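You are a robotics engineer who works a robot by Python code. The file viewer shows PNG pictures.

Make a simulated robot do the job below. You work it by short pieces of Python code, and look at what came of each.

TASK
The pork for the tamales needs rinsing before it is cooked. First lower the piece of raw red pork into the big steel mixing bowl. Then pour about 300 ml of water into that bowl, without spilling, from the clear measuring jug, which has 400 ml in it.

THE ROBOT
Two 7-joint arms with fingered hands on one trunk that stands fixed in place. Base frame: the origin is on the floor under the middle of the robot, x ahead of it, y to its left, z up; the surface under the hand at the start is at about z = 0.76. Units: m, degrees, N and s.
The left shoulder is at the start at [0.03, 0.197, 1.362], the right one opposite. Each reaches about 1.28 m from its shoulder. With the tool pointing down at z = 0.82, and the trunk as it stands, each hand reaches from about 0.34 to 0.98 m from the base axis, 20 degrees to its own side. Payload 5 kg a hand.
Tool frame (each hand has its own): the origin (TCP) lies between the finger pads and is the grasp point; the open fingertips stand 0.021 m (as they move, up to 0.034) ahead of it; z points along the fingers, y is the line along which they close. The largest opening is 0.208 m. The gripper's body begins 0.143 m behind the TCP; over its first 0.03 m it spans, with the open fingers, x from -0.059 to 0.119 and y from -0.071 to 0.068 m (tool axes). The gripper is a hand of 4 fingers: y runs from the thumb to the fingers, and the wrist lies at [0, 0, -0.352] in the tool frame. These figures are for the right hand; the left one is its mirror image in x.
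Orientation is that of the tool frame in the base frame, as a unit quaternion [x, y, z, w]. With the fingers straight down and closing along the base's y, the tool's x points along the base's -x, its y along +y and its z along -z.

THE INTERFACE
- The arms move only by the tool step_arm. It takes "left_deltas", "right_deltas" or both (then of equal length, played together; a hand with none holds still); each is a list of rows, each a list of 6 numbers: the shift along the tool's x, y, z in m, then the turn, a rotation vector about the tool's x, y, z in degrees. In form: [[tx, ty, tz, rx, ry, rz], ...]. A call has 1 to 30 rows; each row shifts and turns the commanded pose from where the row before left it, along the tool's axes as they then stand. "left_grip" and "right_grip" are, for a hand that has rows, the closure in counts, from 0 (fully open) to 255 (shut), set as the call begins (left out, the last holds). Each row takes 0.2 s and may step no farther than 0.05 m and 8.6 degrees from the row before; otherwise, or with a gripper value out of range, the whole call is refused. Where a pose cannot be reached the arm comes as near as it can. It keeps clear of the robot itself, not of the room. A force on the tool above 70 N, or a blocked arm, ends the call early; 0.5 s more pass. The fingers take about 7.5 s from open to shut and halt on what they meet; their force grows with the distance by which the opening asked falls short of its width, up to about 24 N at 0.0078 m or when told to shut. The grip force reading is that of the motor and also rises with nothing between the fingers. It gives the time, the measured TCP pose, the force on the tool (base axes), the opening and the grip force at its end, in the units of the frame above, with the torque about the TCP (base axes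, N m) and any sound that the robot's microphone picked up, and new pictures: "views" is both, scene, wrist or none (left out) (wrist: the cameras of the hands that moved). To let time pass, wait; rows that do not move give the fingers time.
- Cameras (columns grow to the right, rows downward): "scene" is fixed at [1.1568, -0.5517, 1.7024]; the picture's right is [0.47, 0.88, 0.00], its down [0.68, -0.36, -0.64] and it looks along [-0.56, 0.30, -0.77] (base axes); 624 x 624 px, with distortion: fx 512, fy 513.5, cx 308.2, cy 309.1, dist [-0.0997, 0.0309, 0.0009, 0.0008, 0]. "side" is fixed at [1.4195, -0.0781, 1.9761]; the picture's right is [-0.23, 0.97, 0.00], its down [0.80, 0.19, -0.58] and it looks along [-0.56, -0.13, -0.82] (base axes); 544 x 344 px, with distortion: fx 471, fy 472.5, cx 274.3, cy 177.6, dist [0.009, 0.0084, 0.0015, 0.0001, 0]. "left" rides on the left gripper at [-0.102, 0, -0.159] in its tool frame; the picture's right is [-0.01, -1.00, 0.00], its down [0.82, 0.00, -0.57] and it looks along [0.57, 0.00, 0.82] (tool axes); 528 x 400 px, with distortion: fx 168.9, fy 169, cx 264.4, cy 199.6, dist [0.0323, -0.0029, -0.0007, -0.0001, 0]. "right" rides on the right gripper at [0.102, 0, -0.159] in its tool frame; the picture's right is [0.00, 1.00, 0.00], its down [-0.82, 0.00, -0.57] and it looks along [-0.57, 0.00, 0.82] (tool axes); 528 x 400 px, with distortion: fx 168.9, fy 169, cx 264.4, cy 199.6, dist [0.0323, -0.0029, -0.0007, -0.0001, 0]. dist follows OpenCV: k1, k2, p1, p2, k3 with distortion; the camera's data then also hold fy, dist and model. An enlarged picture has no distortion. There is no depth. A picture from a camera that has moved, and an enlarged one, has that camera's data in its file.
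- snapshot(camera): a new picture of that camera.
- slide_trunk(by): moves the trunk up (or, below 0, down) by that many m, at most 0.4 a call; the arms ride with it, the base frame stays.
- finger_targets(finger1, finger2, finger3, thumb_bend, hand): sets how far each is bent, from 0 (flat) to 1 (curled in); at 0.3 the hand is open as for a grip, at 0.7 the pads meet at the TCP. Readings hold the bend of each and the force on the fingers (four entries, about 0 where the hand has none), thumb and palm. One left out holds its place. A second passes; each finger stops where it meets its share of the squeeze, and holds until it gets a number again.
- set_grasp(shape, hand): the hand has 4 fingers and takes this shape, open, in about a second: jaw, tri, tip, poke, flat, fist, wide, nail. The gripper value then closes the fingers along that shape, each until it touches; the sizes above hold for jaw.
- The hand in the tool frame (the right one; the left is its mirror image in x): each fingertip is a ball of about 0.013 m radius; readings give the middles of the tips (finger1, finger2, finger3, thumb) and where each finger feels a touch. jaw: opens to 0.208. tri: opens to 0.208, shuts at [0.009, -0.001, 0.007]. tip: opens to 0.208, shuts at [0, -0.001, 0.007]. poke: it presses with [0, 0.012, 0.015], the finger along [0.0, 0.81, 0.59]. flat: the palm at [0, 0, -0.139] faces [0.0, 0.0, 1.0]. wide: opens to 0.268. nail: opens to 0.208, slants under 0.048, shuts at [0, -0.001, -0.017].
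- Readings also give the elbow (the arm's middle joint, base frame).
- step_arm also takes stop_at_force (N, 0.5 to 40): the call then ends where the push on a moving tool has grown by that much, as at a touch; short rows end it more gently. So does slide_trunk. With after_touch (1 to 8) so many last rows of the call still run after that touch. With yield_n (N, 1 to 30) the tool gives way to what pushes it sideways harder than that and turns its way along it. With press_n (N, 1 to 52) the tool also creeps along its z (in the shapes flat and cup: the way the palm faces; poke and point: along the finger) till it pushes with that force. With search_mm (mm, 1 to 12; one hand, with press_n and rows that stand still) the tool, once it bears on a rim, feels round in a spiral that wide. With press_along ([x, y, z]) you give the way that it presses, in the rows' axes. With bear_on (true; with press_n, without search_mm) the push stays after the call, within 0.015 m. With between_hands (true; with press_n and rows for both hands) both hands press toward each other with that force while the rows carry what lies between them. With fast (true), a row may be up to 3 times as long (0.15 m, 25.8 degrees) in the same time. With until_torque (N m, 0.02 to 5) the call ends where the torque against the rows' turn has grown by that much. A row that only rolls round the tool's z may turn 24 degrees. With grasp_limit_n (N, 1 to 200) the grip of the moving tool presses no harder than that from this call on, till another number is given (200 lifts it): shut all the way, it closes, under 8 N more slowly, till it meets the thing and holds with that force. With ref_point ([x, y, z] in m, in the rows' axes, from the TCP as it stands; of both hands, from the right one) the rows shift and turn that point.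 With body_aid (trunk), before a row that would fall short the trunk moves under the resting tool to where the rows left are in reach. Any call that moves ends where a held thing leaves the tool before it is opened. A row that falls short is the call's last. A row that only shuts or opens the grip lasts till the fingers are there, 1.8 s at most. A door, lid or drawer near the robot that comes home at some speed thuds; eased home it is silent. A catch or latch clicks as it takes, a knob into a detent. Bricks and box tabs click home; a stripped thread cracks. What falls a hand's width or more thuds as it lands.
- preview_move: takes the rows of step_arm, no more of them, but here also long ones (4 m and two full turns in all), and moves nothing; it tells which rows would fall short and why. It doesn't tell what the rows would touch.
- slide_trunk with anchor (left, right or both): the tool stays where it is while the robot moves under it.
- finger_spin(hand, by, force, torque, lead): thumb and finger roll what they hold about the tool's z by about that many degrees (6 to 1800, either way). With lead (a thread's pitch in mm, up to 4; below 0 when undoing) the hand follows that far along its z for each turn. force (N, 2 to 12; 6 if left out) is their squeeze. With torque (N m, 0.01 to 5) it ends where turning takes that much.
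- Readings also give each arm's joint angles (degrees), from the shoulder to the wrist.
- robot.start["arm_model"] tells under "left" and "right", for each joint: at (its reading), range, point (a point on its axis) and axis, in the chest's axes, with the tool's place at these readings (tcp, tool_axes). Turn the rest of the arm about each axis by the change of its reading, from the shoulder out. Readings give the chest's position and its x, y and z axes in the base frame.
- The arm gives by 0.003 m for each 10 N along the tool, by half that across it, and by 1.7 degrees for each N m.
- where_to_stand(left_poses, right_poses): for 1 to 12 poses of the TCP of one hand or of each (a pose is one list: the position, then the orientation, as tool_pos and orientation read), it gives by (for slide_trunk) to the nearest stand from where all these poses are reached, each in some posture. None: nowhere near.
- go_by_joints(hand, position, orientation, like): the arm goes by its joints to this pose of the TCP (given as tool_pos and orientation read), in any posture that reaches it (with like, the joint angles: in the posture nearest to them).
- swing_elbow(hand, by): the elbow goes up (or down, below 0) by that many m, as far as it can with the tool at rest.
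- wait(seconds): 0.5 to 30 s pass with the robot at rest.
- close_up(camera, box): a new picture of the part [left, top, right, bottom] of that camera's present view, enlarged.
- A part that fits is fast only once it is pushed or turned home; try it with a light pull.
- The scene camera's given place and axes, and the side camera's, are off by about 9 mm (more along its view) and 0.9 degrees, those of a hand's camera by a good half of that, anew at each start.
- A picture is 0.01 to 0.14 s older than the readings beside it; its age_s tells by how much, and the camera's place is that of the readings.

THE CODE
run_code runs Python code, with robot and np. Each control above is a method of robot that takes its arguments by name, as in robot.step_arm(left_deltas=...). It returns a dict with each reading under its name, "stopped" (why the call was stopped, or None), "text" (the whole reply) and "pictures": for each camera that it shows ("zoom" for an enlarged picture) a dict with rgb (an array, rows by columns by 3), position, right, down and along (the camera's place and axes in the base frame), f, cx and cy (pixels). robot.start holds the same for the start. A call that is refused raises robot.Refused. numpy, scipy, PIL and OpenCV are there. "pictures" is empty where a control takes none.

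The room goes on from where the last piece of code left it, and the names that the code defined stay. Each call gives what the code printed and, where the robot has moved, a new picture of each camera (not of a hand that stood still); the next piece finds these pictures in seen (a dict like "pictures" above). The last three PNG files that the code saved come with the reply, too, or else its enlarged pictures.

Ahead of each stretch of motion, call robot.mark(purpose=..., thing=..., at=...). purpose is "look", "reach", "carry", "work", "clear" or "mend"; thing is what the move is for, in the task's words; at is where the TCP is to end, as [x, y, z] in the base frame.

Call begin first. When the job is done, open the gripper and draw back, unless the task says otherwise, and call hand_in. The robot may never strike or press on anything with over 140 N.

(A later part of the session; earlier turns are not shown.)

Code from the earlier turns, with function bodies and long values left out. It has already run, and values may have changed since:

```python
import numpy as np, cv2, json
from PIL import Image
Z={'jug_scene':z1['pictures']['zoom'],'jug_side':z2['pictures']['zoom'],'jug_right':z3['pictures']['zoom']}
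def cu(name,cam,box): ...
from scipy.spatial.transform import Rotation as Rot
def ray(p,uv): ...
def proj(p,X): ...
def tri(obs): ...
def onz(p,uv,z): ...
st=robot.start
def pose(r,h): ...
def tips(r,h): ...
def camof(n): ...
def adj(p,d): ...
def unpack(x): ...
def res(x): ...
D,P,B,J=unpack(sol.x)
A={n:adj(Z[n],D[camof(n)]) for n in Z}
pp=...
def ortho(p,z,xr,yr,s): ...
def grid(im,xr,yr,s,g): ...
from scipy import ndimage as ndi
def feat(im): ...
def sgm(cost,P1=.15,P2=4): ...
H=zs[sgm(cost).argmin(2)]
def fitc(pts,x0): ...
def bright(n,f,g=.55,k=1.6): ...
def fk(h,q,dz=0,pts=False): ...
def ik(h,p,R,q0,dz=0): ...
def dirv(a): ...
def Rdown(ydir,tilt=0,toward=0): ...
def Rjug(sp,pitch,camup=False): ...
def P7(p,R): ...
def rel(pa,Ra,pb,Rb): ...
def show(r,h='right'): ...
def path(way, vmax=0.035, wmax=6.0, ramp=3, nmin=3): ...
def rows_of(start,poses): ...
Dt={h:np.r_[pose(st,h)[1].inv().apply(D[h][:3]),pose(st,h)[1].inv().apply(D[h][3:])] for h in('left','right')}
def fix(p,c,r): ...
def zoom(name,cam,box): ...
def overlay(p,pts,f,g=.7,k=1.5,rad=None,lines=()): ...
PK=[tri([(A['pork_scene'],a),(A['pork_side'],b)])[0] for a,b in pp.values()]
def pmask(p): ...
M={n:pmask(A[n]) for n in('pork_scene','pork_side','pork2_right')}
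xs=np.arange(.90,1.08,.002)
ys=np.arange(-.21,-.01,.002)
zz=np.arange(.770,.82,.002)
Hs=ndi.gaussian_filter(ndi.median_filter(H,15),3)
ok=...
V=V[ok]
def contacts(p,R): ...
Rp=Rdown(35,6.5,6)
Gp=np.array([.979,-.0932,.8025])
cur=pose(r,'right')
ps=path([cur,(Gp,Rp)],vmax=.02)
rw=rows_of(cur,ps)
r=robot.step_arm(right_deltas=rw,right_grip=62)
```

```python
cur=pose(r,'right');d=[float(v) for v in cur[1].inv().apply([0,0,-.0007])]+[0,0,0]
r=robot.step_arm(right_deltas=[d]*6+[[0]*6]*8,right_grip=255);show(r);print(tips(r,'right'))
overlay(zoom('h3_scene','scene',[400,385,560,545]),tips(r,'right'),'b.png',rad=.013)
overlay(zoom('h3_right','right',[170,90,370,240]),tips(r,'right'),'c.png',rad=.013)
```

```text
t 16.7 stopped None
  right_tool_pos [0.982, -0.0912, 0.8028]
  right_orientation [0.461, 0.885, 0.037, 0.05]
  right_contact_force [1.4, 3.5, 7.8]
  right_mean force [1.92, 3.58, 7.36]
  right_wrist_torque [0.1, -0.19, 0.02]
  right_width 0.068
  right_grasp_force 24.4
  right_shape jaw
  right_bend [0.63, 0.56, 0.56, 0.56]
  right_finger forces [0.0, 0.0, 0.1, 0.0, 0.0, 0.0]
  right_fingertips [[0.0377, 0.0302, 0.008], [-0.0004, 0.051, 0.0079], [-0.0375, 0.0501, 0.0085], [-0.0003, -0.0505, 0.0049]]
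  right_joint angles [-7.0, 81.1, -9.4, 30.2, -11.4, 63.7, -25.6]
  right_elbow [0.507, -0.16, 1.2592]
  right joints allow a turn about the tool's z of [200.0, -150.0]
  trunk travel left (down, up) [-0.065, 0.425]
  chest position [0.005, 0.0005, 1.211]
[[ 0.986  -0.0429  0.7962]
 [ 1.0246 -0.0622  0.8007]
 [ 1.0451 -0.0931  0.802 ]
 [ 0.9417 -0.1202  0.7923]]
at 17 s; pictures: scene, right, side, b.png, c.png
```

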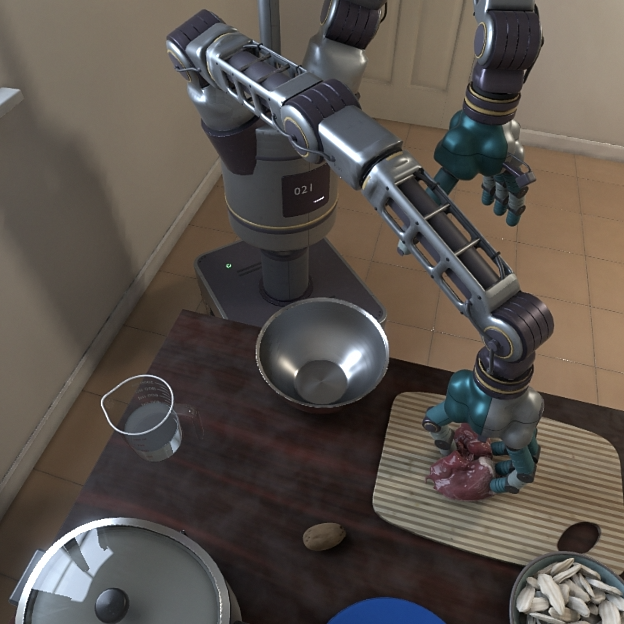

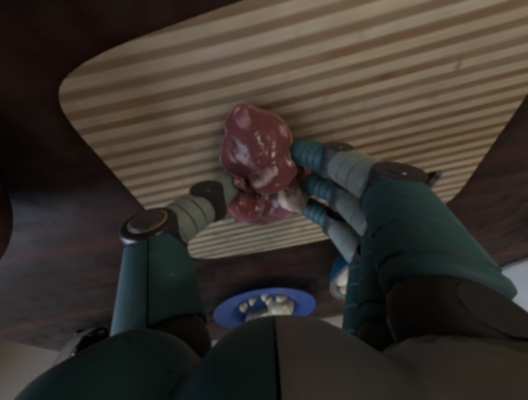

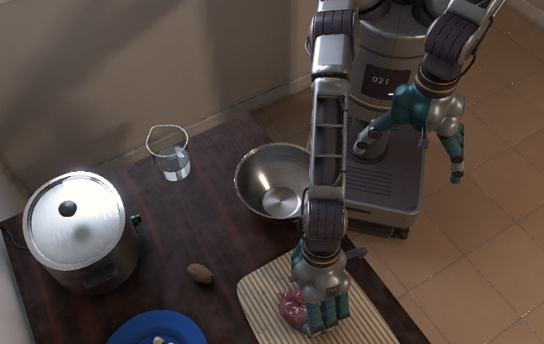

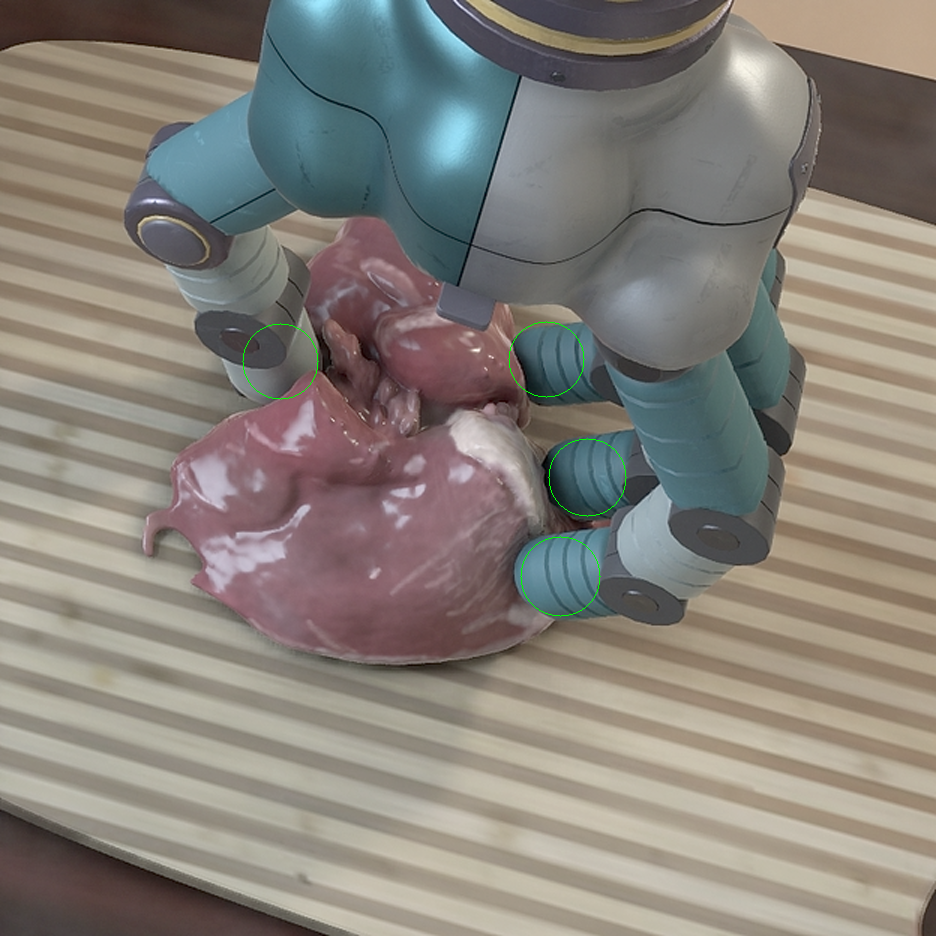

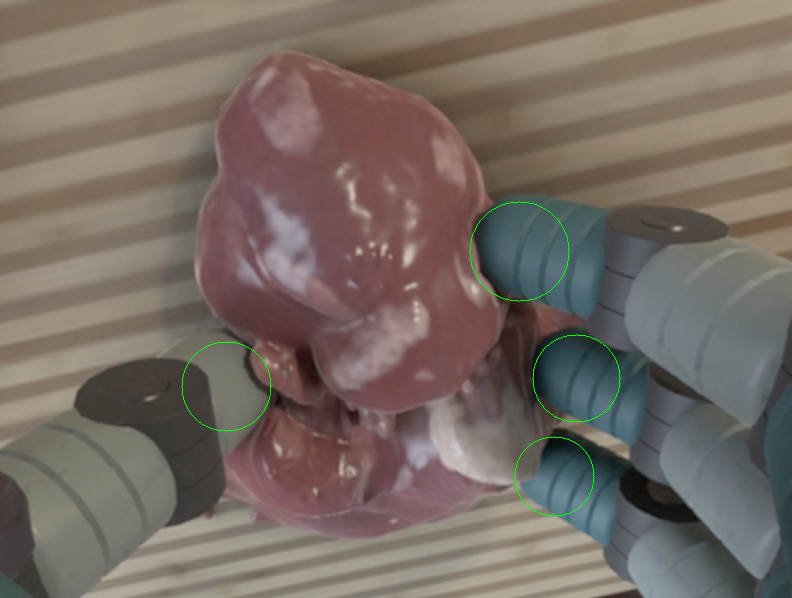

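```python
robot.mark(purpose='carry',thing='piece of raw red pork',at=[float(B[0]),float(B[1]),.81])
cur=(np.array([.9808,-.0931,.7975]),pose(r,'right')[1])
ps=path([cur,(np.array([.972,-.096,.85]),cur[1])],vmax=.012,ramp=2);rw=rows_of(cur,ps)
r=robot.step_arm(right_deltas=rw);show(r)
overlay(zoom('h3_scene','scene',[400,365,560,525]),[],'b.png',rad=.013)
overlay(zoom('h3_right','right',[170,90,370,240]),[],'c.png',rad=.013)
overlay(zoom('h3_side','side',[240,245,396,344]),[],'a.png',rad=.013)
```

```text
t 18.4 stopped stopped in row 7 (right hand): the held thing left the tool; the commanded pose is now the measured one
  right_tool_pos [0.9721, -0.0951, 0.8475]
  right_orientation [0.461, 0.886, 0.032, 0.049]
  right_contact_force [1.1, 0.7, 0.9]
  right_wrist_torque [0.0, 0.02, 0.01]
  right_width 0.0304
  right_grasp_force 0.0
  right_shape jaw
  right_bend [0.69, 0.63, 0.63, 0.64]
  right_finger forces [0.1, 0.0, 0.0, 0.0, 0.0, 0.0]
  right_fingertips [[0.0372, 0.0145, 0.0079], [0.0004, 0.0316, 0.0084], [-0.0376, 0.032, 0.0073], [0.0, -0.0329, 0.0063]]
  right_joint angles [-8.6, 75.1, -9.7, 37.0, -11.8, 63.5, -24.9]
  right_elbow [0.4999, -0.1654, 1.312]
  right joints allow a turn about the tool's z of [210.0, -150.0]
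  trunk travel left (down, up) [-0.065, 0.425]
  chest position [0.0054, 0.0002, 1.211]
  stopped in row 7 (right hand) the held thing left the tool; the commanded pose is now the measured one
at 19 s; pictures: scene, right, side, b.png, c.png, a.png
```

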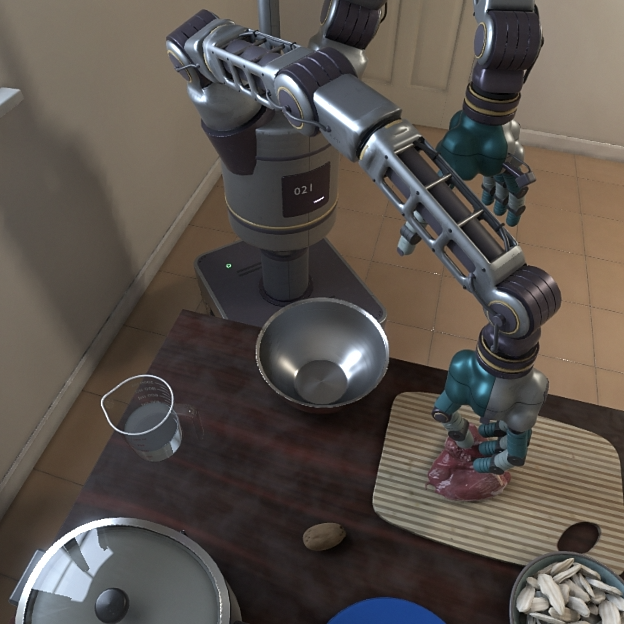

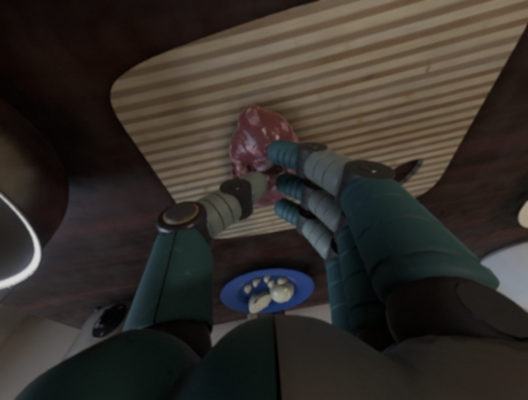

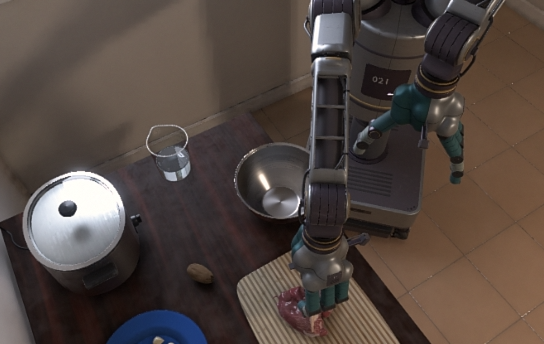

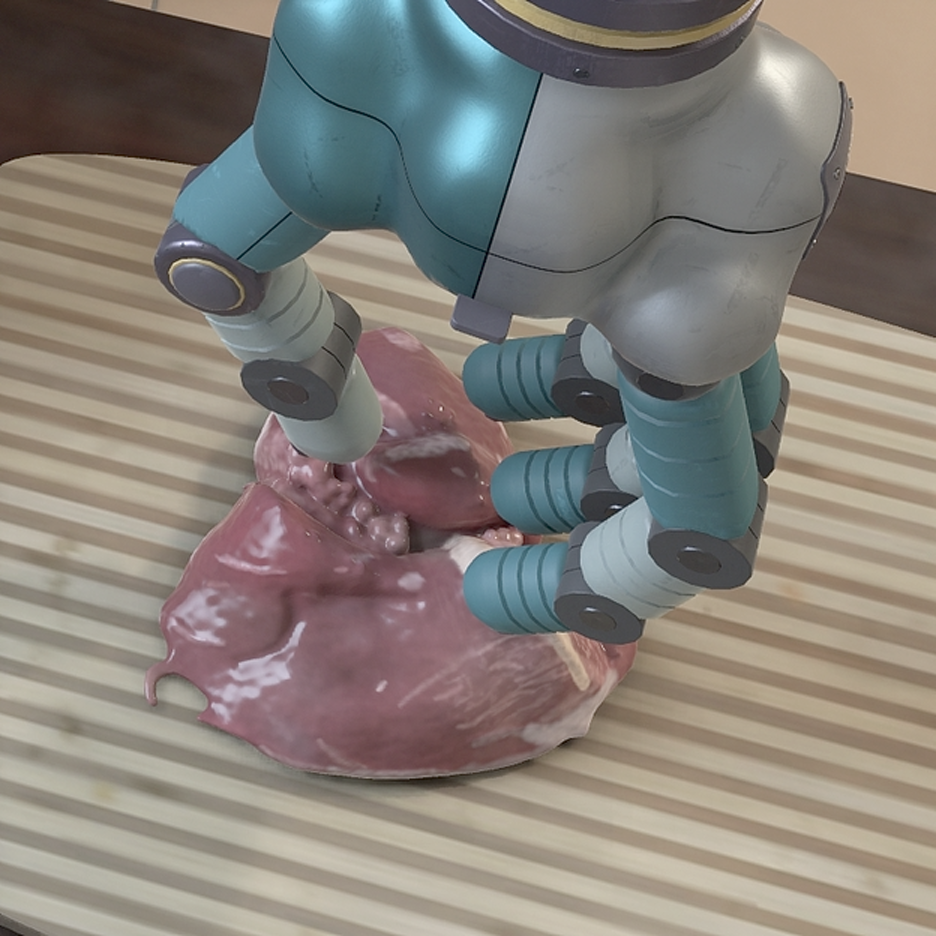

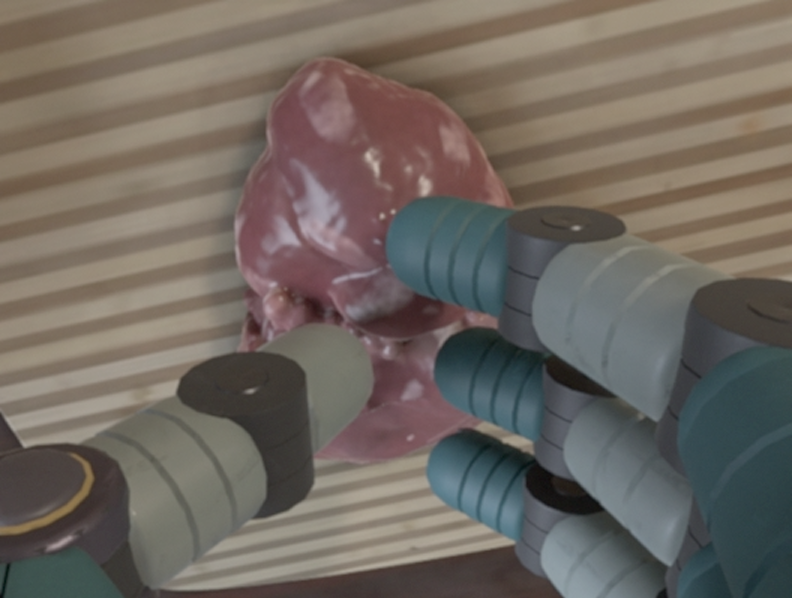

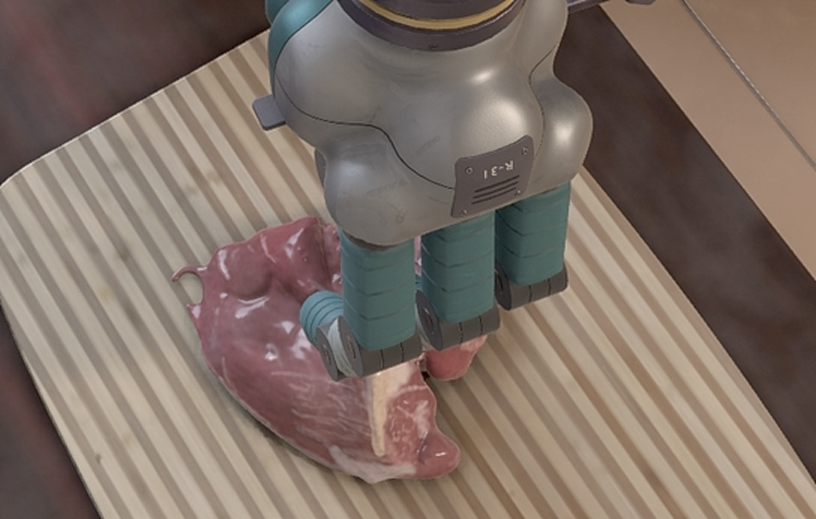

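```python
k=1.5
new={'tail':((152,703),(175,278)),'tail2':((202,717),(189,307)),'spot':((411,581),None),'fat':((583,685),(379,452)),'small':((382,687),(272,356)),'lowc':((582,735),(370,482))}
dl=[]
for n,(a,b) in new.items():
    X0=PK[list(pp).index(n)];X=onz(A['h3_scene'],np.array(a)/k,X0[2]);print(n,X-X0);dl.append((X0,X))
X0=np.array([d[0] for d in dl]);X1=np.array([d[1] for d in dl])
a,b=X0-X0.mean(0),X1-X1.mean(0);ang=np.arctan2((a[:,0]*b[:,1]-a[:,1]*b[:,0]).sum(),(a[:,:2]*b[:,:2]).sum());print(np.degrees(ang))
M['pork_scene']=ndi.binary_fill_holes(ndi.binary_closing(M['pork_scene'],iterations=14))
V=np.stack(np.meshgrid(xs,ys,zz,indexing='ij'),-1).reshape(-1,3);ok=np.ones(len(V),bool)
for n,m in M.items():
    uv=np.round(proj(A[n],V)).astype(int);ins=(uv[:,0]>=0)&(uv[:,1]>=0)&(uv[:,0]<m.shape[1])&(uv[:,1]<m.shape[0])
    ok&=ins&m[np.clip(uv[:,1],0,m.shape[0]-1),np.clip(uv[:,0],0,m.shape[1]-1)]
ok&=V[:,2]<=Hs[np.clip(((V[:,0]-.9)/.0005).astype(int),0,H.shape[0]-1),np.clip(((V[:,1]+.21)/.0005).astype(int),0,H.shape[1]-1)]+.001
V=Rot.from_rotvec([0,0,ang]).apply(V[ok]-X0.mean(0))+X1.mean(0);com=V.mean(0);print(com)
SH=np.array([.030,-.195])
for yaw in (25,35,45,55):
    for off in(-.015,-.01,-.005,0,.005):
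        p=np.r_[com[:2],.791]+off*dirv(yaw-90);c=contacts(p,Rdown(yaw))
        sh=.116-max(v[0] for v in c[:3])
        print(yaw,off,c,'reach',round(np.linalg.norm((p-sh*dirv(yaw))[:2]-SH),3))
hm=np.zeros((130,130));ij=((V[:,:2]-[.85,-.23])/.002).astype(int);np.maximum.at(hm,(ij[:,0],ij[:,1]),V[:,2]-.768);hm=ndi.grey_closing(hm,2)
im=cv2.resize(cv2.applyColorMap((hm/.05*255).astype(np.uint8),cv2.COLORMAP_TURBO)[...,::-1],None,fx=6,fy=6,interpolation=0)
Image.fromarray(grid(im.copy(),(.85,1.11),(-.23,.03),.002/6,.02)).save('a.png')
r=robot.snapshot(camera='right') if False else r
```

```text
tail [ 0.0052 -0.0081  0.    ]
tail2 [ 0.0052 -0.0063  0.    ]
spot [-0.0003 -0.0058  0.    ]
fat [-0.0062 -0.0024  0.    ]
small [ 0.003  -0.0053  0.    ]
lowc [-0.0044 -0.0008  0.    ]
5.1621117542169035
[ 0.9799 -0.1015  0.7856]
25 -0.015 [(0.042, 62, 2), (0.088, 34, 31), (0.08, 2, 14), (-0.072, -149, 14)] reach 0.923
25 -0.01 [(0.046, 60, 7), (0.089, 25, 31), (0.078, 6, 18), (-0.071, -146, 15)] reach 0.926
25 -0.005 [(0.049, 39, 11), (0.088, 18, 28), (0.076, -3, 22), (-0.07, -134, 18)] reach 0.926
25 0 [(0.078, 85, 39), (0.088, 17, 18), (0.071, -22, 32), (-0.069, -163, 22)] reach 0.928
25 0.005 [(0.083, 59, 38), (0.086, 10, 15), (0.066, -16, 27), (-0.07, -171, 9)] reach 0.928
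35 -0.015 [(0.044, 77, 5), (0.088, 54, 38), (0.082, 9, 12), (-0.068, -130, 18)] reach 0.923
35 -0.01 [(0.048, 72, 3), (0.089, 41, 32), (0.08, 10, 10), (-0.069, -166, 22)] reach 0.926
35 -0.005 [(0.052, 65, 4), (0.089, 39, 34), (0.077, 3, 11), (-0.07, -168, 12)] reach 0.929
35 0 [(0.054, 56, 8), (0.09, 35, 30), (0.074, 4, 15), (-0.073, -157, 8)] reach 0.932
35 0.005 [(0.055, 35, 11), (0.089, 25, 33), (0.071, 7, 18), (-0.073, -153, 6)] reach 0.934
45 -0.015 [(0.048, 74, 8), (0.061, 92, 6), (0.087, 25, 36), (-0.07, -164, 7)] reach 0.923
45 -0.01 [(0.051, 69, 8), (0.084, 93, 37), (0.083, 19, 31), (-0.072, -156, 6)] reach 0.923
45 -0.005 [(0.054, 73, 5), (0.088, 67, 34), (0.081, 16, 13), (-0.074, -151, 5)] reach 0.93
45 0 [(0.056, 69, 6), (0.089, 55, 38), (0.077, 7, 10), (-0.076, -152, 7)] reach 0.934
45 0.005 [(0.058, 63, 4), (0.089, 44, 32), (0.072, 9, 13), (-0.078, -157, 17)] reach 0.937
55 -0.015 [(0.053, 66, 9), (0.063, 52, 11), (0.087, 39, 32), (-0.074, -151, 6)] reach 0.924
55 -0.01 [(0.055, 69, 12), (0.063, 37, 8), (0.085, 39, 31), (-0.077, -155, 11)] reach 0.927
55 -0.005 [(0.057, 74, 10), (0.062, 90, 4), (0.084, 35, 33), (-0.08, -151, 17)] reach 0.93
55 0 [(0.058, 68, 6), (0.079, 114, 37), (0.081, 23, 36), (-0.082, -144, 23)] reach 0.932
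55 0.005 [(0.06, 72, 5), (0.084, 91, 37), (0.077, 23, 22), (-0.084, -129, 24)] reach 0.938
at 19 s; pictures: a.png
```

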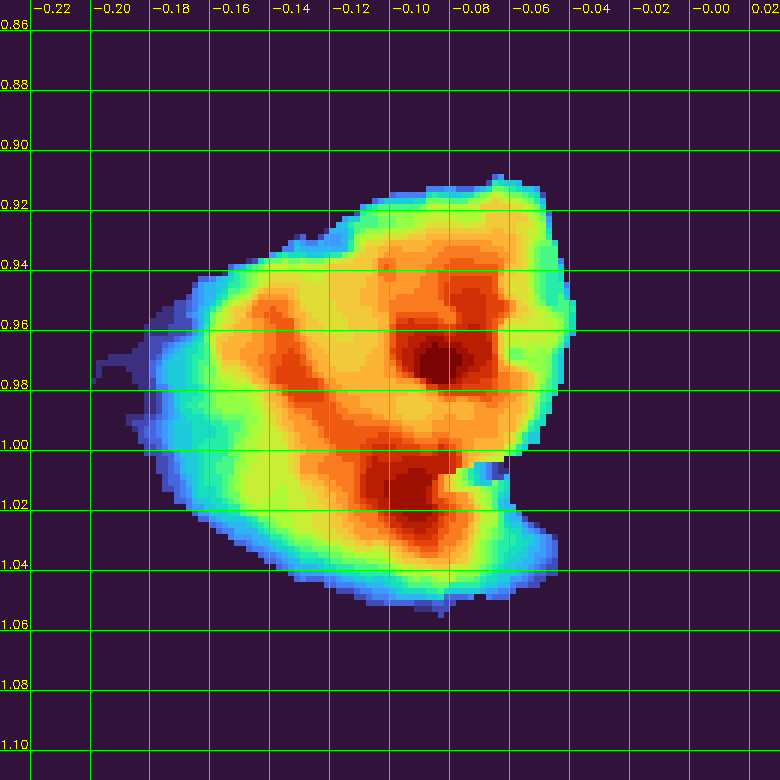

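```python
yaw=43
G1=np.r_[com[:2],.7965]-.005*dirv(yaw-90)-.024*dirv(yaw);R1=Rdown(yaw,2.6,12)
G2=G1-.016*dirv(12);G2[2]=.7895;R2=Rdown(yaw)
print(G1,G2,np.linalg.norm(G2[:2]-SH))
robot.mark(purpose='mend',thing='piece of raw red pork',at=[float(v) for v in G2])
r=robot.set_grasp(shape='jaw',hand='right');print(r['right_width'],r['right_fingertips'])
cur=pose(r,'right');ps=path([cur,(G1+[.002,0,.02],Rdown(yaw,3,12)),(G1,R1)],vmax=.015,wmax=3,ramp=2);rw=rows_of(cur,ps)
pv=robot.preview_move(right_deltas=rw+[rel(G1,R1,G2,R2)])['text'];print(len(rw),pv)
if pv.startswith('every'):
    r=robot.step_arm(right_deltas=rw);show(r);print(tips(r,'right'))
    overlay(zoom('h3_scene','scene',[385,380,545,540]),[],'b.png',rad=.013)
    overlay(zoom('h3_right','right',[150,80,400,260]),[],'c.png',rad=.013)
```

```text
[ 0.9589 -0.1142  0.7965] [ 0.9433 -0.1175  0.7895] 0.9165575100147108
0.063 [[0.0367, 0.0412, 0.0085], [-0.0005, 0.0452, 0.0077], [-0.0371, 0.0435, 0.0093], [0.0004, -0.0489, 0.006]]
7 every row is in reach
right fingertips at the last pose, as now bent (base frame): [[0.954, -0.056, 0.782], [0.981, -0.081, 0.783], [1.005, -0.11, 0.782], [0.902, -0.155, 0.784]]
t 22.3 stopped None
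  right_tool_pos [0.9592, -0.1133, 0.7974]
  right_orientation [0.402, 0.915, 0.014, 0.019]
  right_contact_force [0.1, -0.1, 0.0]
  right_wrist_torque [0.02, -0.02, 0.01]
  right_width 0.2075
  right_grasp_force 0.1
  right_shape jaw
  right_bend [0.3, 0.3, 0.3, 0.3]
  right_finger forces [0.0, 0.1, 0.0, 0.1, 0.0, 0.1]
  right_fingertips [[0.0366, 0.1169, 0.0094], [-0.0003, 0.1171, 0.0079], [-0.0372, 0.117, 0.0075], [0.0002, -0.1198, 0.0063]]
  right_joint angles [-5.4, 81.3, -8.1, 28.9, -12.3, 68.7, -34.5]
  right_elbow [0.5085, -0.1704, 1.2561]
  right joints allow a turn about the tool's z of [210.0, -140.0]
  trunk travel left (down, up) [-0.065, 0.425]
  chest position [0.0055, 0.0001, 1.211]
[[ 1.0209 -0.0072  0.7919]
 [ 1.0459 -0.0343  0.7943]
 [ 1.0708 -0.0615  0.7956]
 [ 0.8712 -0.1941  0.7862]]
at 22 s; pictures: scene, right, side, b.png, c.png
```

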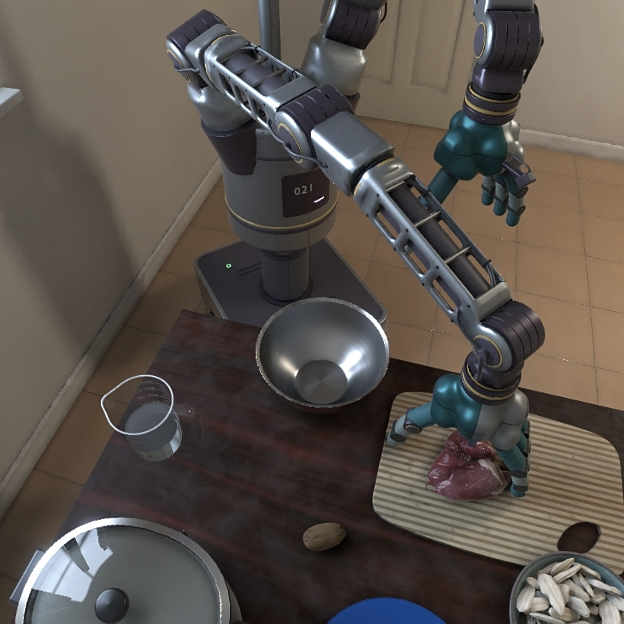

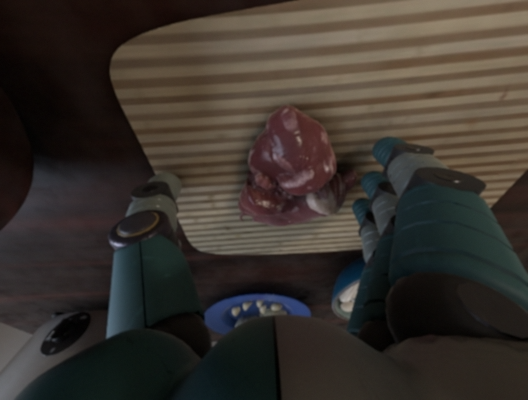

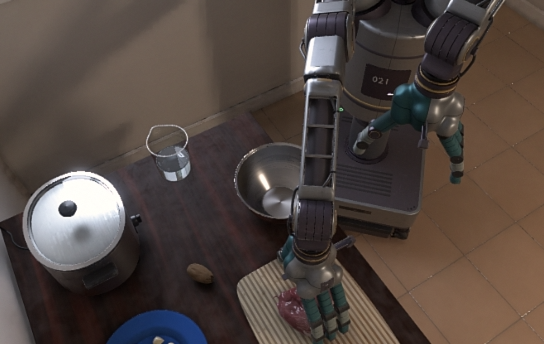

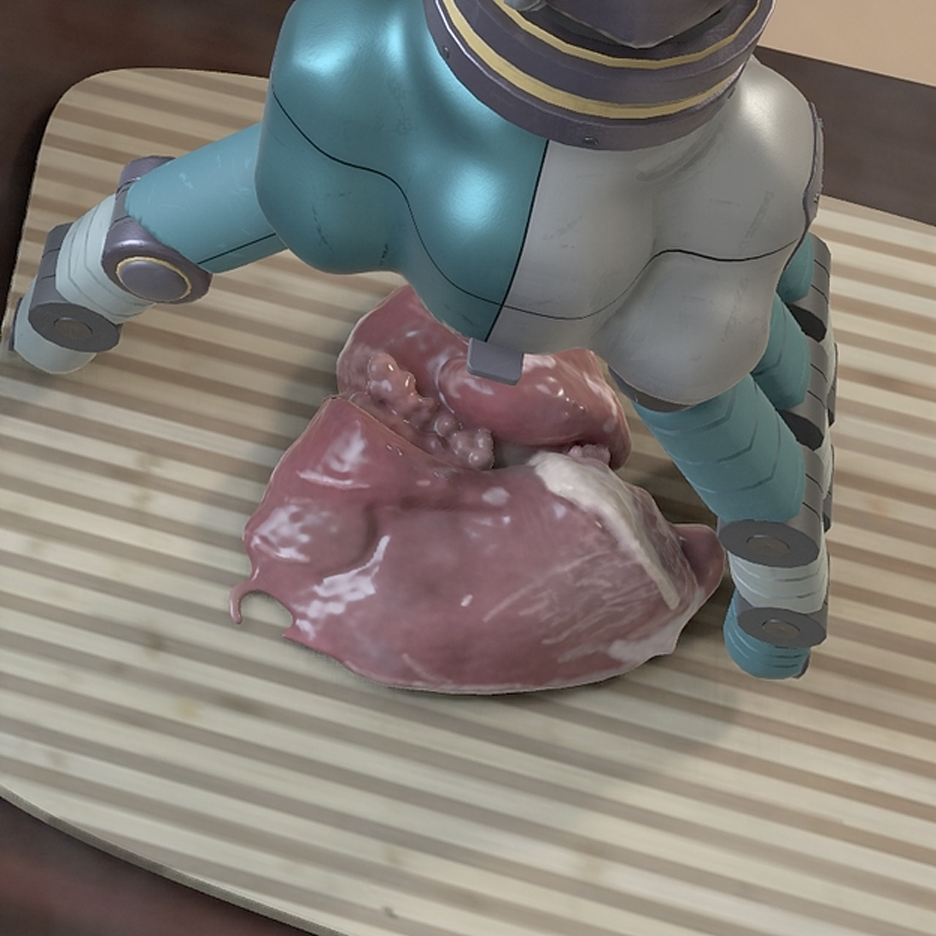

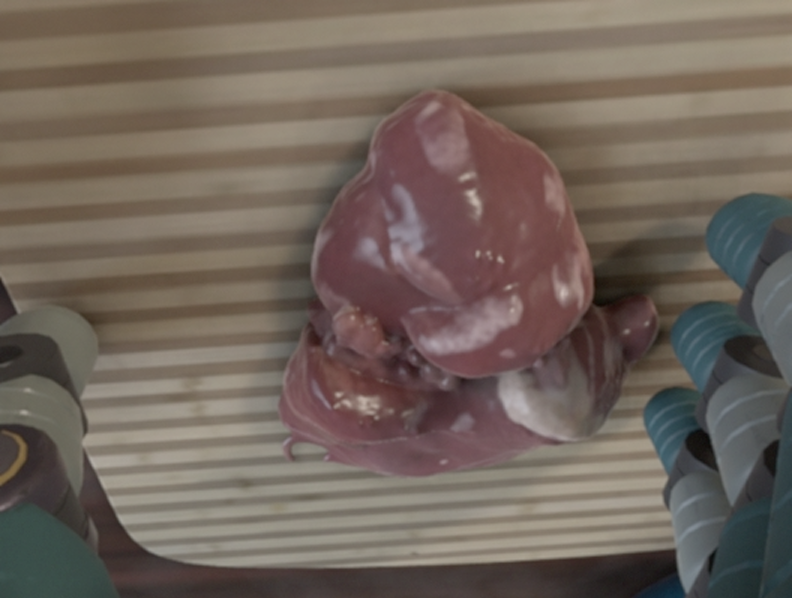

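```python
cur=pose(r,'right');ps=path([cur,(G2,R2)],vmax=.006,wmax=1,ramp=1);rw=rows_of(cur,ps)
r=robot.step_arm(right_deltas=rw+[[0]*6]*2,right_grip=12);show(r);print(tips(r,'right'))
overlay(zoom('h3_right','right',[150,80,400,260]),[],'c.png',rad=.013)
```

```text
t 24.1 stopped None
  right_tool_pos [0.9434, -0.1183, 0.79]
  right_orientation [0.397, 0.918, 0.002, 0.0]
  right_contact_force [0.4, 0.3, 0.8]
  right_mean force [1.45, 0.86, 4.47]
  right_wrist_torque [0.1, -0.15, -0.04]
  right_width 0.1977
  right_grasp_force 0.1
  right_shape jaw
  right_bend [0.32, 0.31, 0.31, 0.32]
  right_finger forces [0.3, 0.2, 0.1, 0.0, 0.0, 0.1]
  right_fingertips [[0.0371, 0.1117, 0.0082], [0.0007, 0.114, 0.0068], [-0.037, 0.1138, 0.0069], [-0.0005, -0.1192, 0.0041]]
  right_touch [[0.0371, 0.1125, 0.0201], None, None, None]
  right_joint angles [-5.1, 82.4, -8.2, 27.4, -12.4, 71.7, -35.3]
  right_elbow [0.507, -0.1689, 1.244]
  right joints allow a turn about the tool's z of [210.0, -140.0]
  trunk travel left (down, up) [-0.065, 0.425]
  chest position [0.0053, 0.0001, 1.211]
[[ 0.9994 -0.0147  0.7823]
 [ 1.026  -0.0397  0.7836]
 [ 1.0517 -0.0673  0.7835]
 [ 0.8569 -0.2003  0.7855]]
at 24 s; pictures: scene, right, side, c.png
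```

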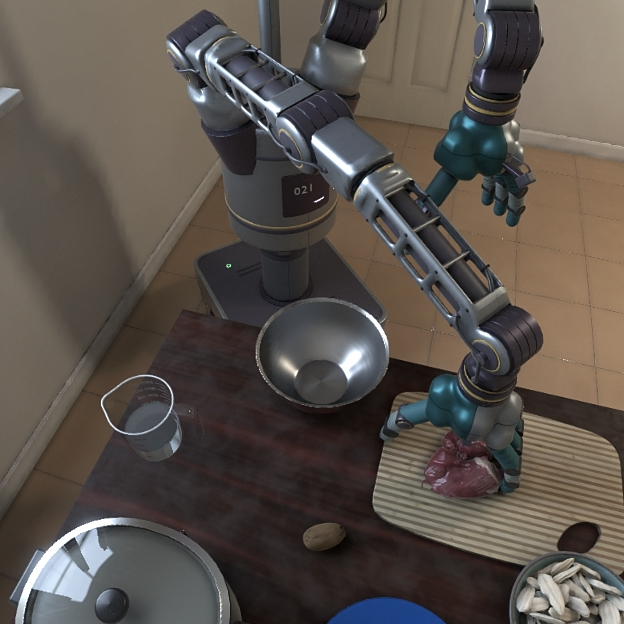

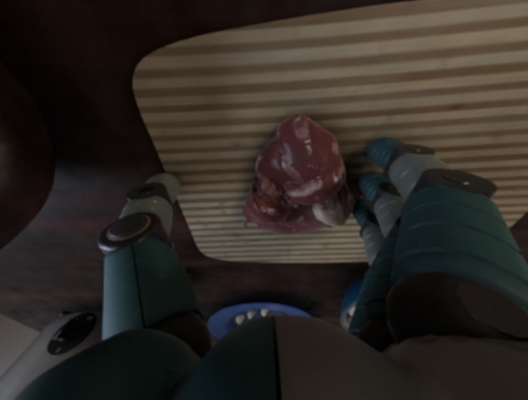

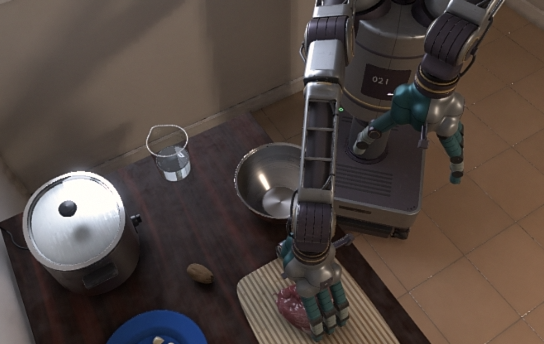

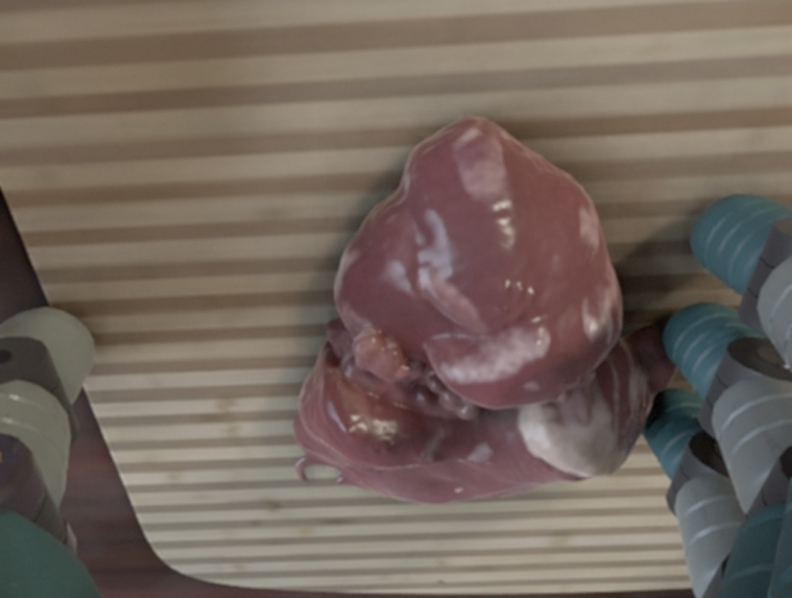

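```python
r=robot.step_arm(right_deltas=[[0]*6]*3,right_grip=100);show(r);print(tips(r,'right'))
overlay(zoom('h3_scene','scene',[385,380,545,540]),[],'b.png',rad=.013)
overlay(zoom('h3_right','right',[150,80,400,260]),[],'c.png',rad=.013)
```

```text
t 26.7 stopped None
  right_tool_pos [0.9457, -0.1166, 0.7924]
  right_orientation [0.396, 0.918, 0.004, 0.001]
  right_contact_force [2.3, 2.1, 6.8]
  right_mean force [1.99, 1.61, 5.44]
  right_wrist_torque [0.18, -0.28, 0.07]
  right_width 0.1084
  right_grasp_force 2.1
  right_shape jaw
  right_bend [0.52, 0.5, 0.48, 0.49]
  right_finger forces [0.5, 2.3, 3.2, 0.0, 1.4, 0.1]
  right_fingertips [[0.0365, 0.0601, 0.0086], [0.0002, 0.0648, 0.0098], [-0.0369, 0.0693, 0.0086], [-0.0008, -0.0703, 0.0062]]
  right_touch [[0.0358, 0.0608, 0.0247], [-0.0009, 0.0665, 0.0242], [-0.0375, 0.0712, 0.0232], [-0.0012, -0.0807, 0.0222]]
  right_joint angles [-5.1, 82.1, -8.1, 27.7, -12.3, 71.5, -35.3]
  right_elbow [0.5077, -0.1698, 1.2459]
  right joints allow a turn about the tool's z of [210.0, -140.0]
  trunk travel left (down, up) [-0.065, 0.425]
  chest position [0.005, 0.0004, 1.211]
[[ 0.9644 -0.0488  0.7843]
 [ 0.9927 -0.0719  0.7831]
 [ 1.0215 -0.0958  0.7843]
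 [ 0.8951 -0.1654  0.7856]]
at 27 s; pictures: scene, right, side, b.png, c.png
```

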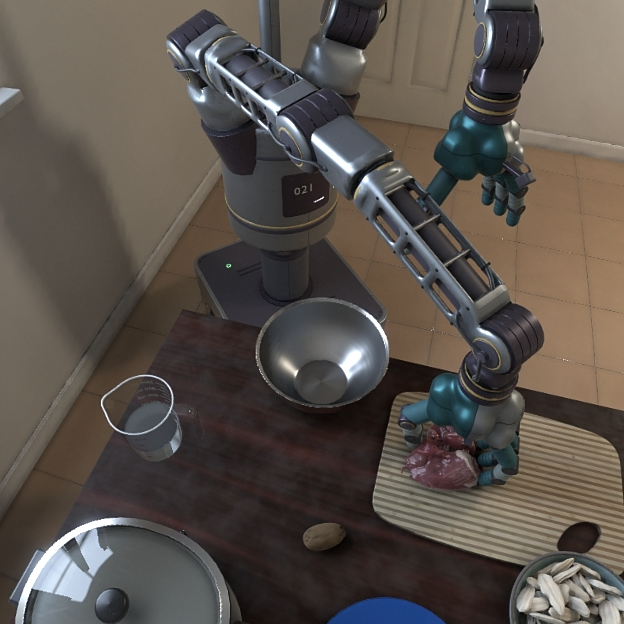

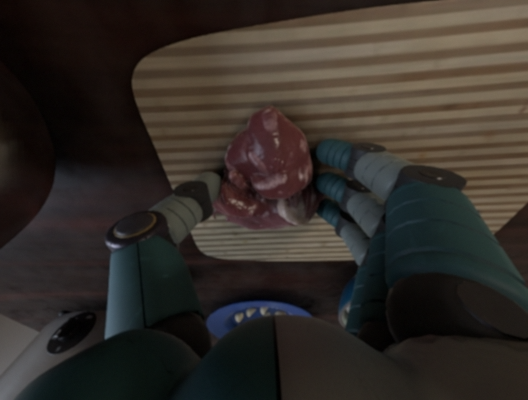

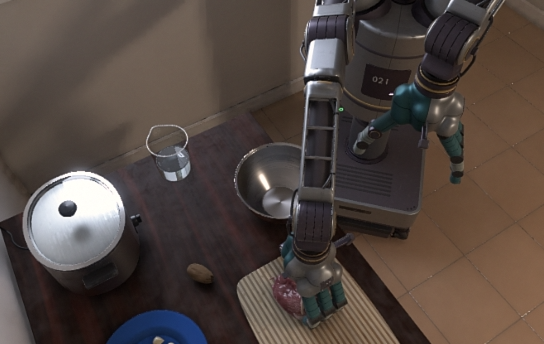

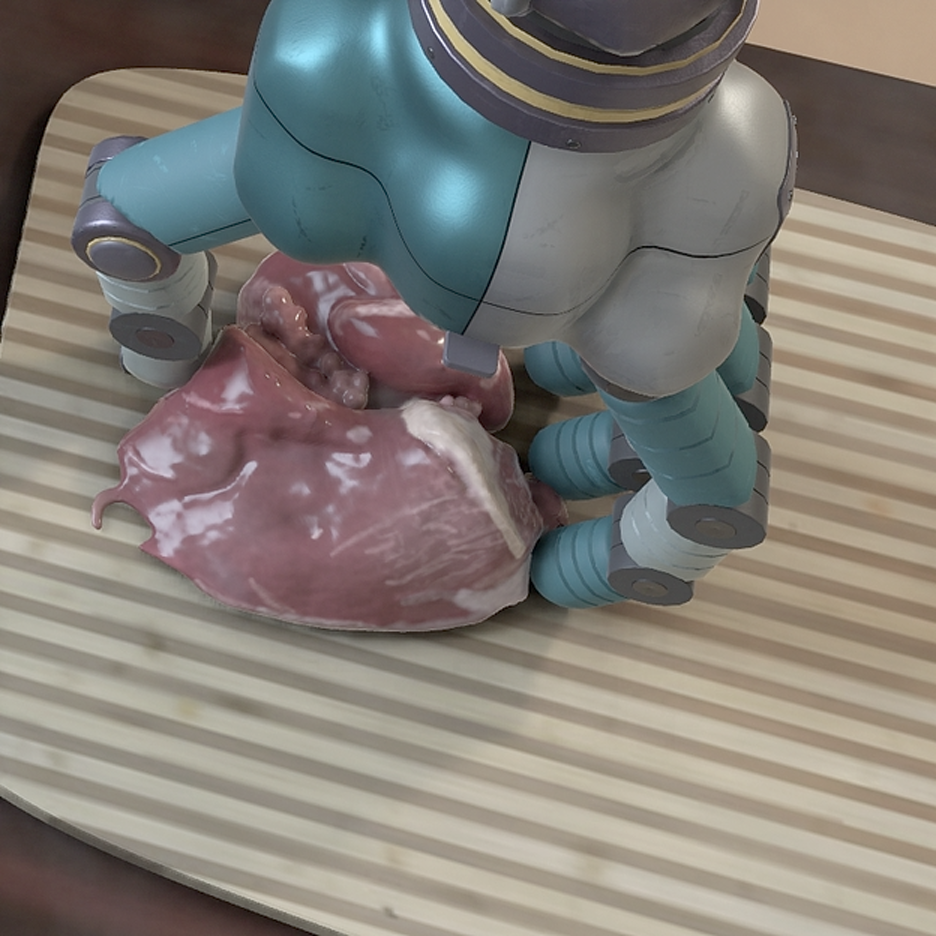

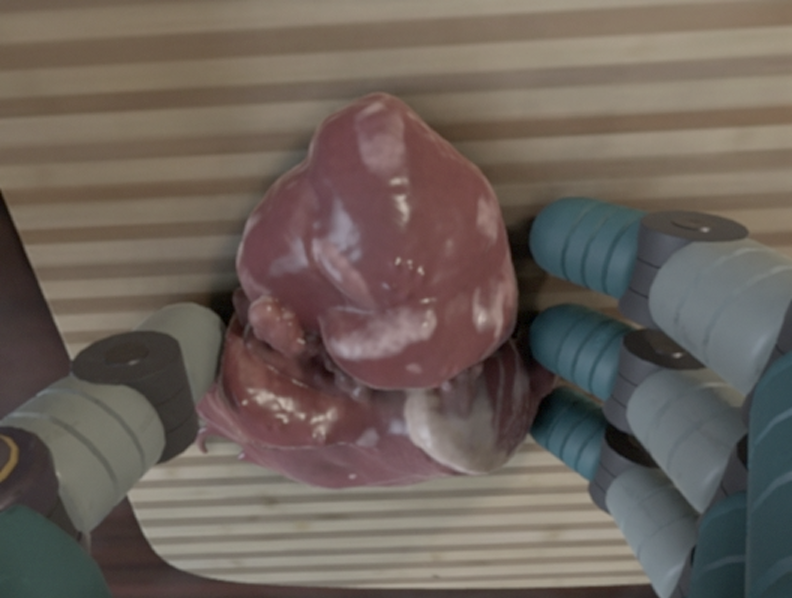

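```python
r=robot.step_arm(right_deltas=[[0]*6]*4,right_grip=255);show(r);print(tips(r,'right'))
overlay(zoom('h3_scene','scene',[385,380,545,540]),[],'b.png',rad=.013)
overlay(zoom('h3_right','right',[150,80,400,260]),[],'c.png',rad=.013)
```

```text
t 28.2 stopped None
  right_tool_pos [0.9461, -0.1168, 0.7921]
  right_orientation [0.395, 0.919, 0.003, 0.002]
  right_contact_force [1.8, 2.1, 7.4]
  right_mean force [1.39, 1.67, 6.66]
  right_wrist_torque [0.14, -0.5, 0.14]
  right_width 0.0776
  right_grasp_force 24.2
  right_shape jaw
  right_bend [0.59, 0.57, 0.53, 0.54]
  right_finger forces [0.0, 0.0, 8.7, 0.0, 2.0, 0.0]
  right_fingertips [[0.0373, 0.0432, 0.007], [-0.0007, 0.0474, 0.0077], [-0.037, 0.056, 0.0078], [0.0, -0.0545, 0.0047]]
  right_touch [None, None, [-0.0341, 0.0551, 0.0233], [0.0032, -0.0621, 0.0219]]
  right_joint angles [-5.2, 81.9, -8.2, 28.3, -12.4, 70.9, -35.3]
  right_elbow [0.5095, -0.1687, 1.2502]
  right joints allow a turn about the tool's z of [210.0, -140.0]
  trunk travel left (down, up) [-0.065, 0.425]
  chest position [0.005, 0.0003, 1.211]
[[ 0.9518 -0.06    0.7854]
 [ 0.981  -0.0847  0.7847]
 [ 1.0122 -0.1051  0.7847]
 [ 0.9066 -0.1543  0.787 ]]
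at 29 s; pictures: scene, right, side, b.png, c.png
```

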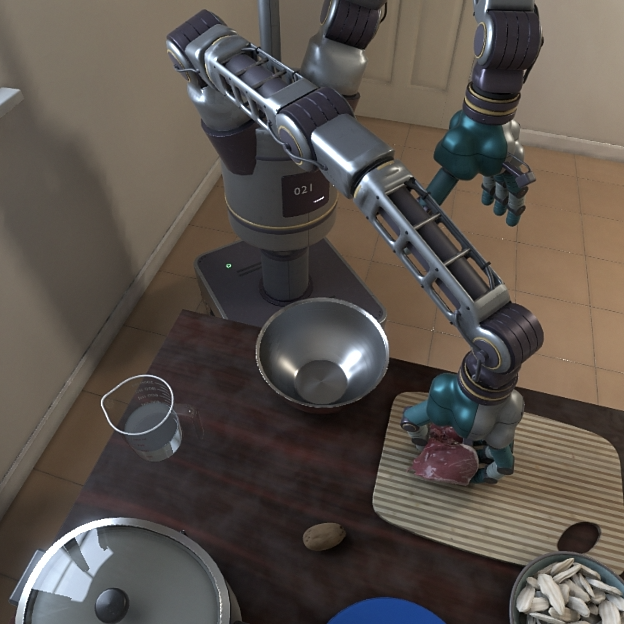

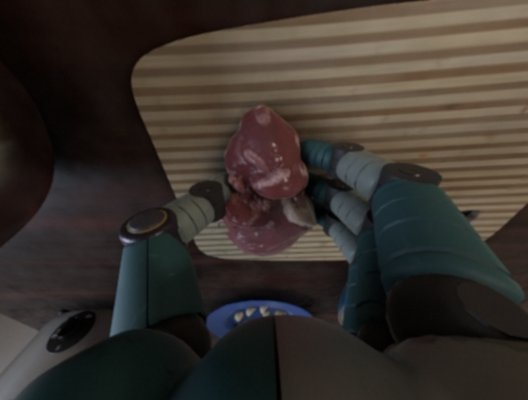

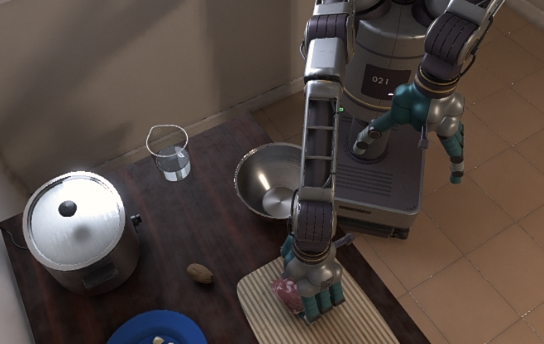

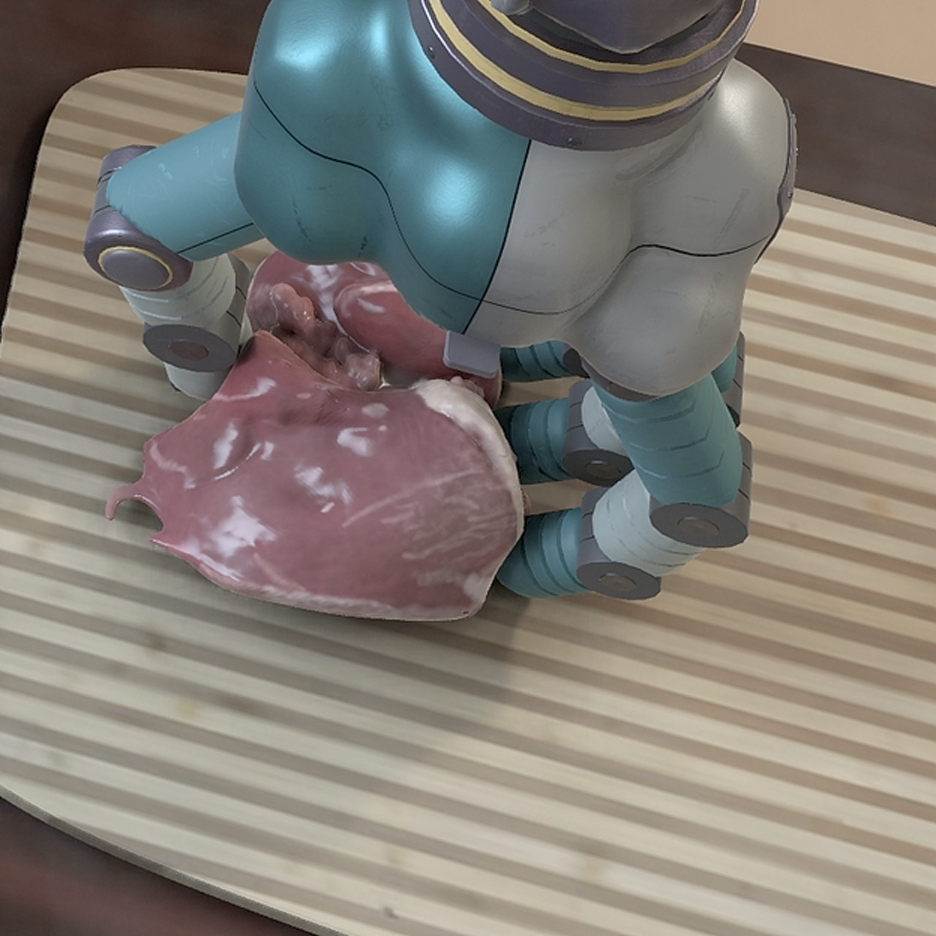

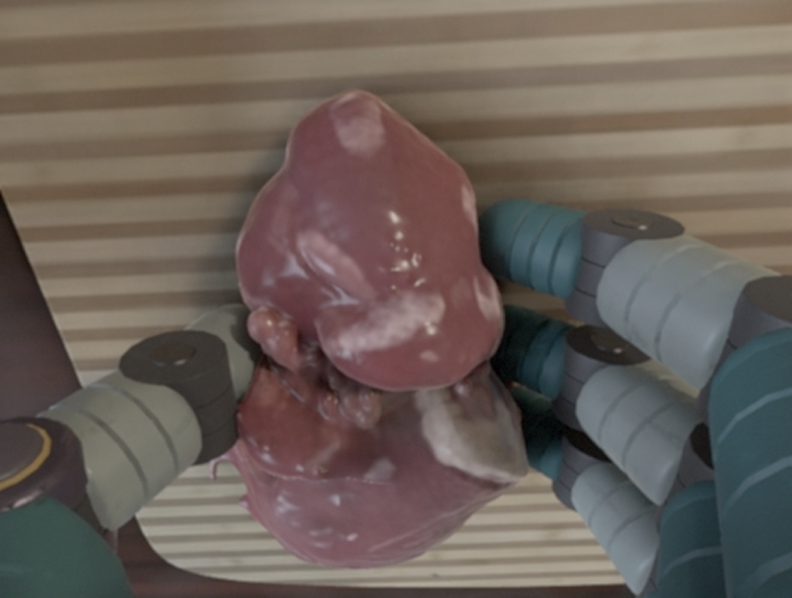

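```python
robot.mark(purpose='carry',thing='piece of raw red pork',at=[float(B[0]),float(B[1]),.80])
cur=(G2,pose(r,'right')[1])
ps=path([cur,(G2+[-.006,-.002,.04],cur[1])],vmax=.01,ramp=2);rw=rows_of(cur,ps)
r=robot.step_arm(right_deltas=rw);show(r)
overlay(zoom('h3_scene','scene',[385,365,545,525]),[],'b.png',rad=.013)
overlay(zoom('h3_right','right',[150,80,400,260]),[],'c.png',rad=.013)
overlay(zoom('h3_side','side',[230,235,386,334]),[],'a.png',rad=.013)
```

```text
t 31.4 stopped None
  right_tool_pos [0.937, -0.1206, 0.8296]
  right_orientation [0.397, 0.918, 0.0, -0.002]
  right_contact_force [-0.5, 0.2, -4.2]
  right_wrist_torque [-0.02, 0.03, -0.02]
  right_width 0.0419
  right_grasp_force 24.1
  right_shape jaw
  right_bend [0.64, 0.64, 0.64, 0.61]
  right_finger forces [0.1, 0.0, 0.0, 0.0, 0.1, 0.0]
  right_fingertips [[0.0374, 0.0281, 0.0078], [0.0001, 0.0294, 0.0073], [-0.0366, 0.0302, 0.0077], [0.0005, -0.0336, 0.0031]]
  right_joint angles [-6.3, 77.1, -8.3, 33.8, -12.5, 71.2, -34.6]
  right_elbow [0.5027, -0.1768, 1.29]
  right joints allow a turn about the tool's z of [220.0, -140.0]
  trunk travel left (down, up) [-0.065, 0.425]
  chest position [0.0067, 0.0001, 1.2113]
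at 31 s; pictures: scene, right, side, b.png, c.png, a.png
```

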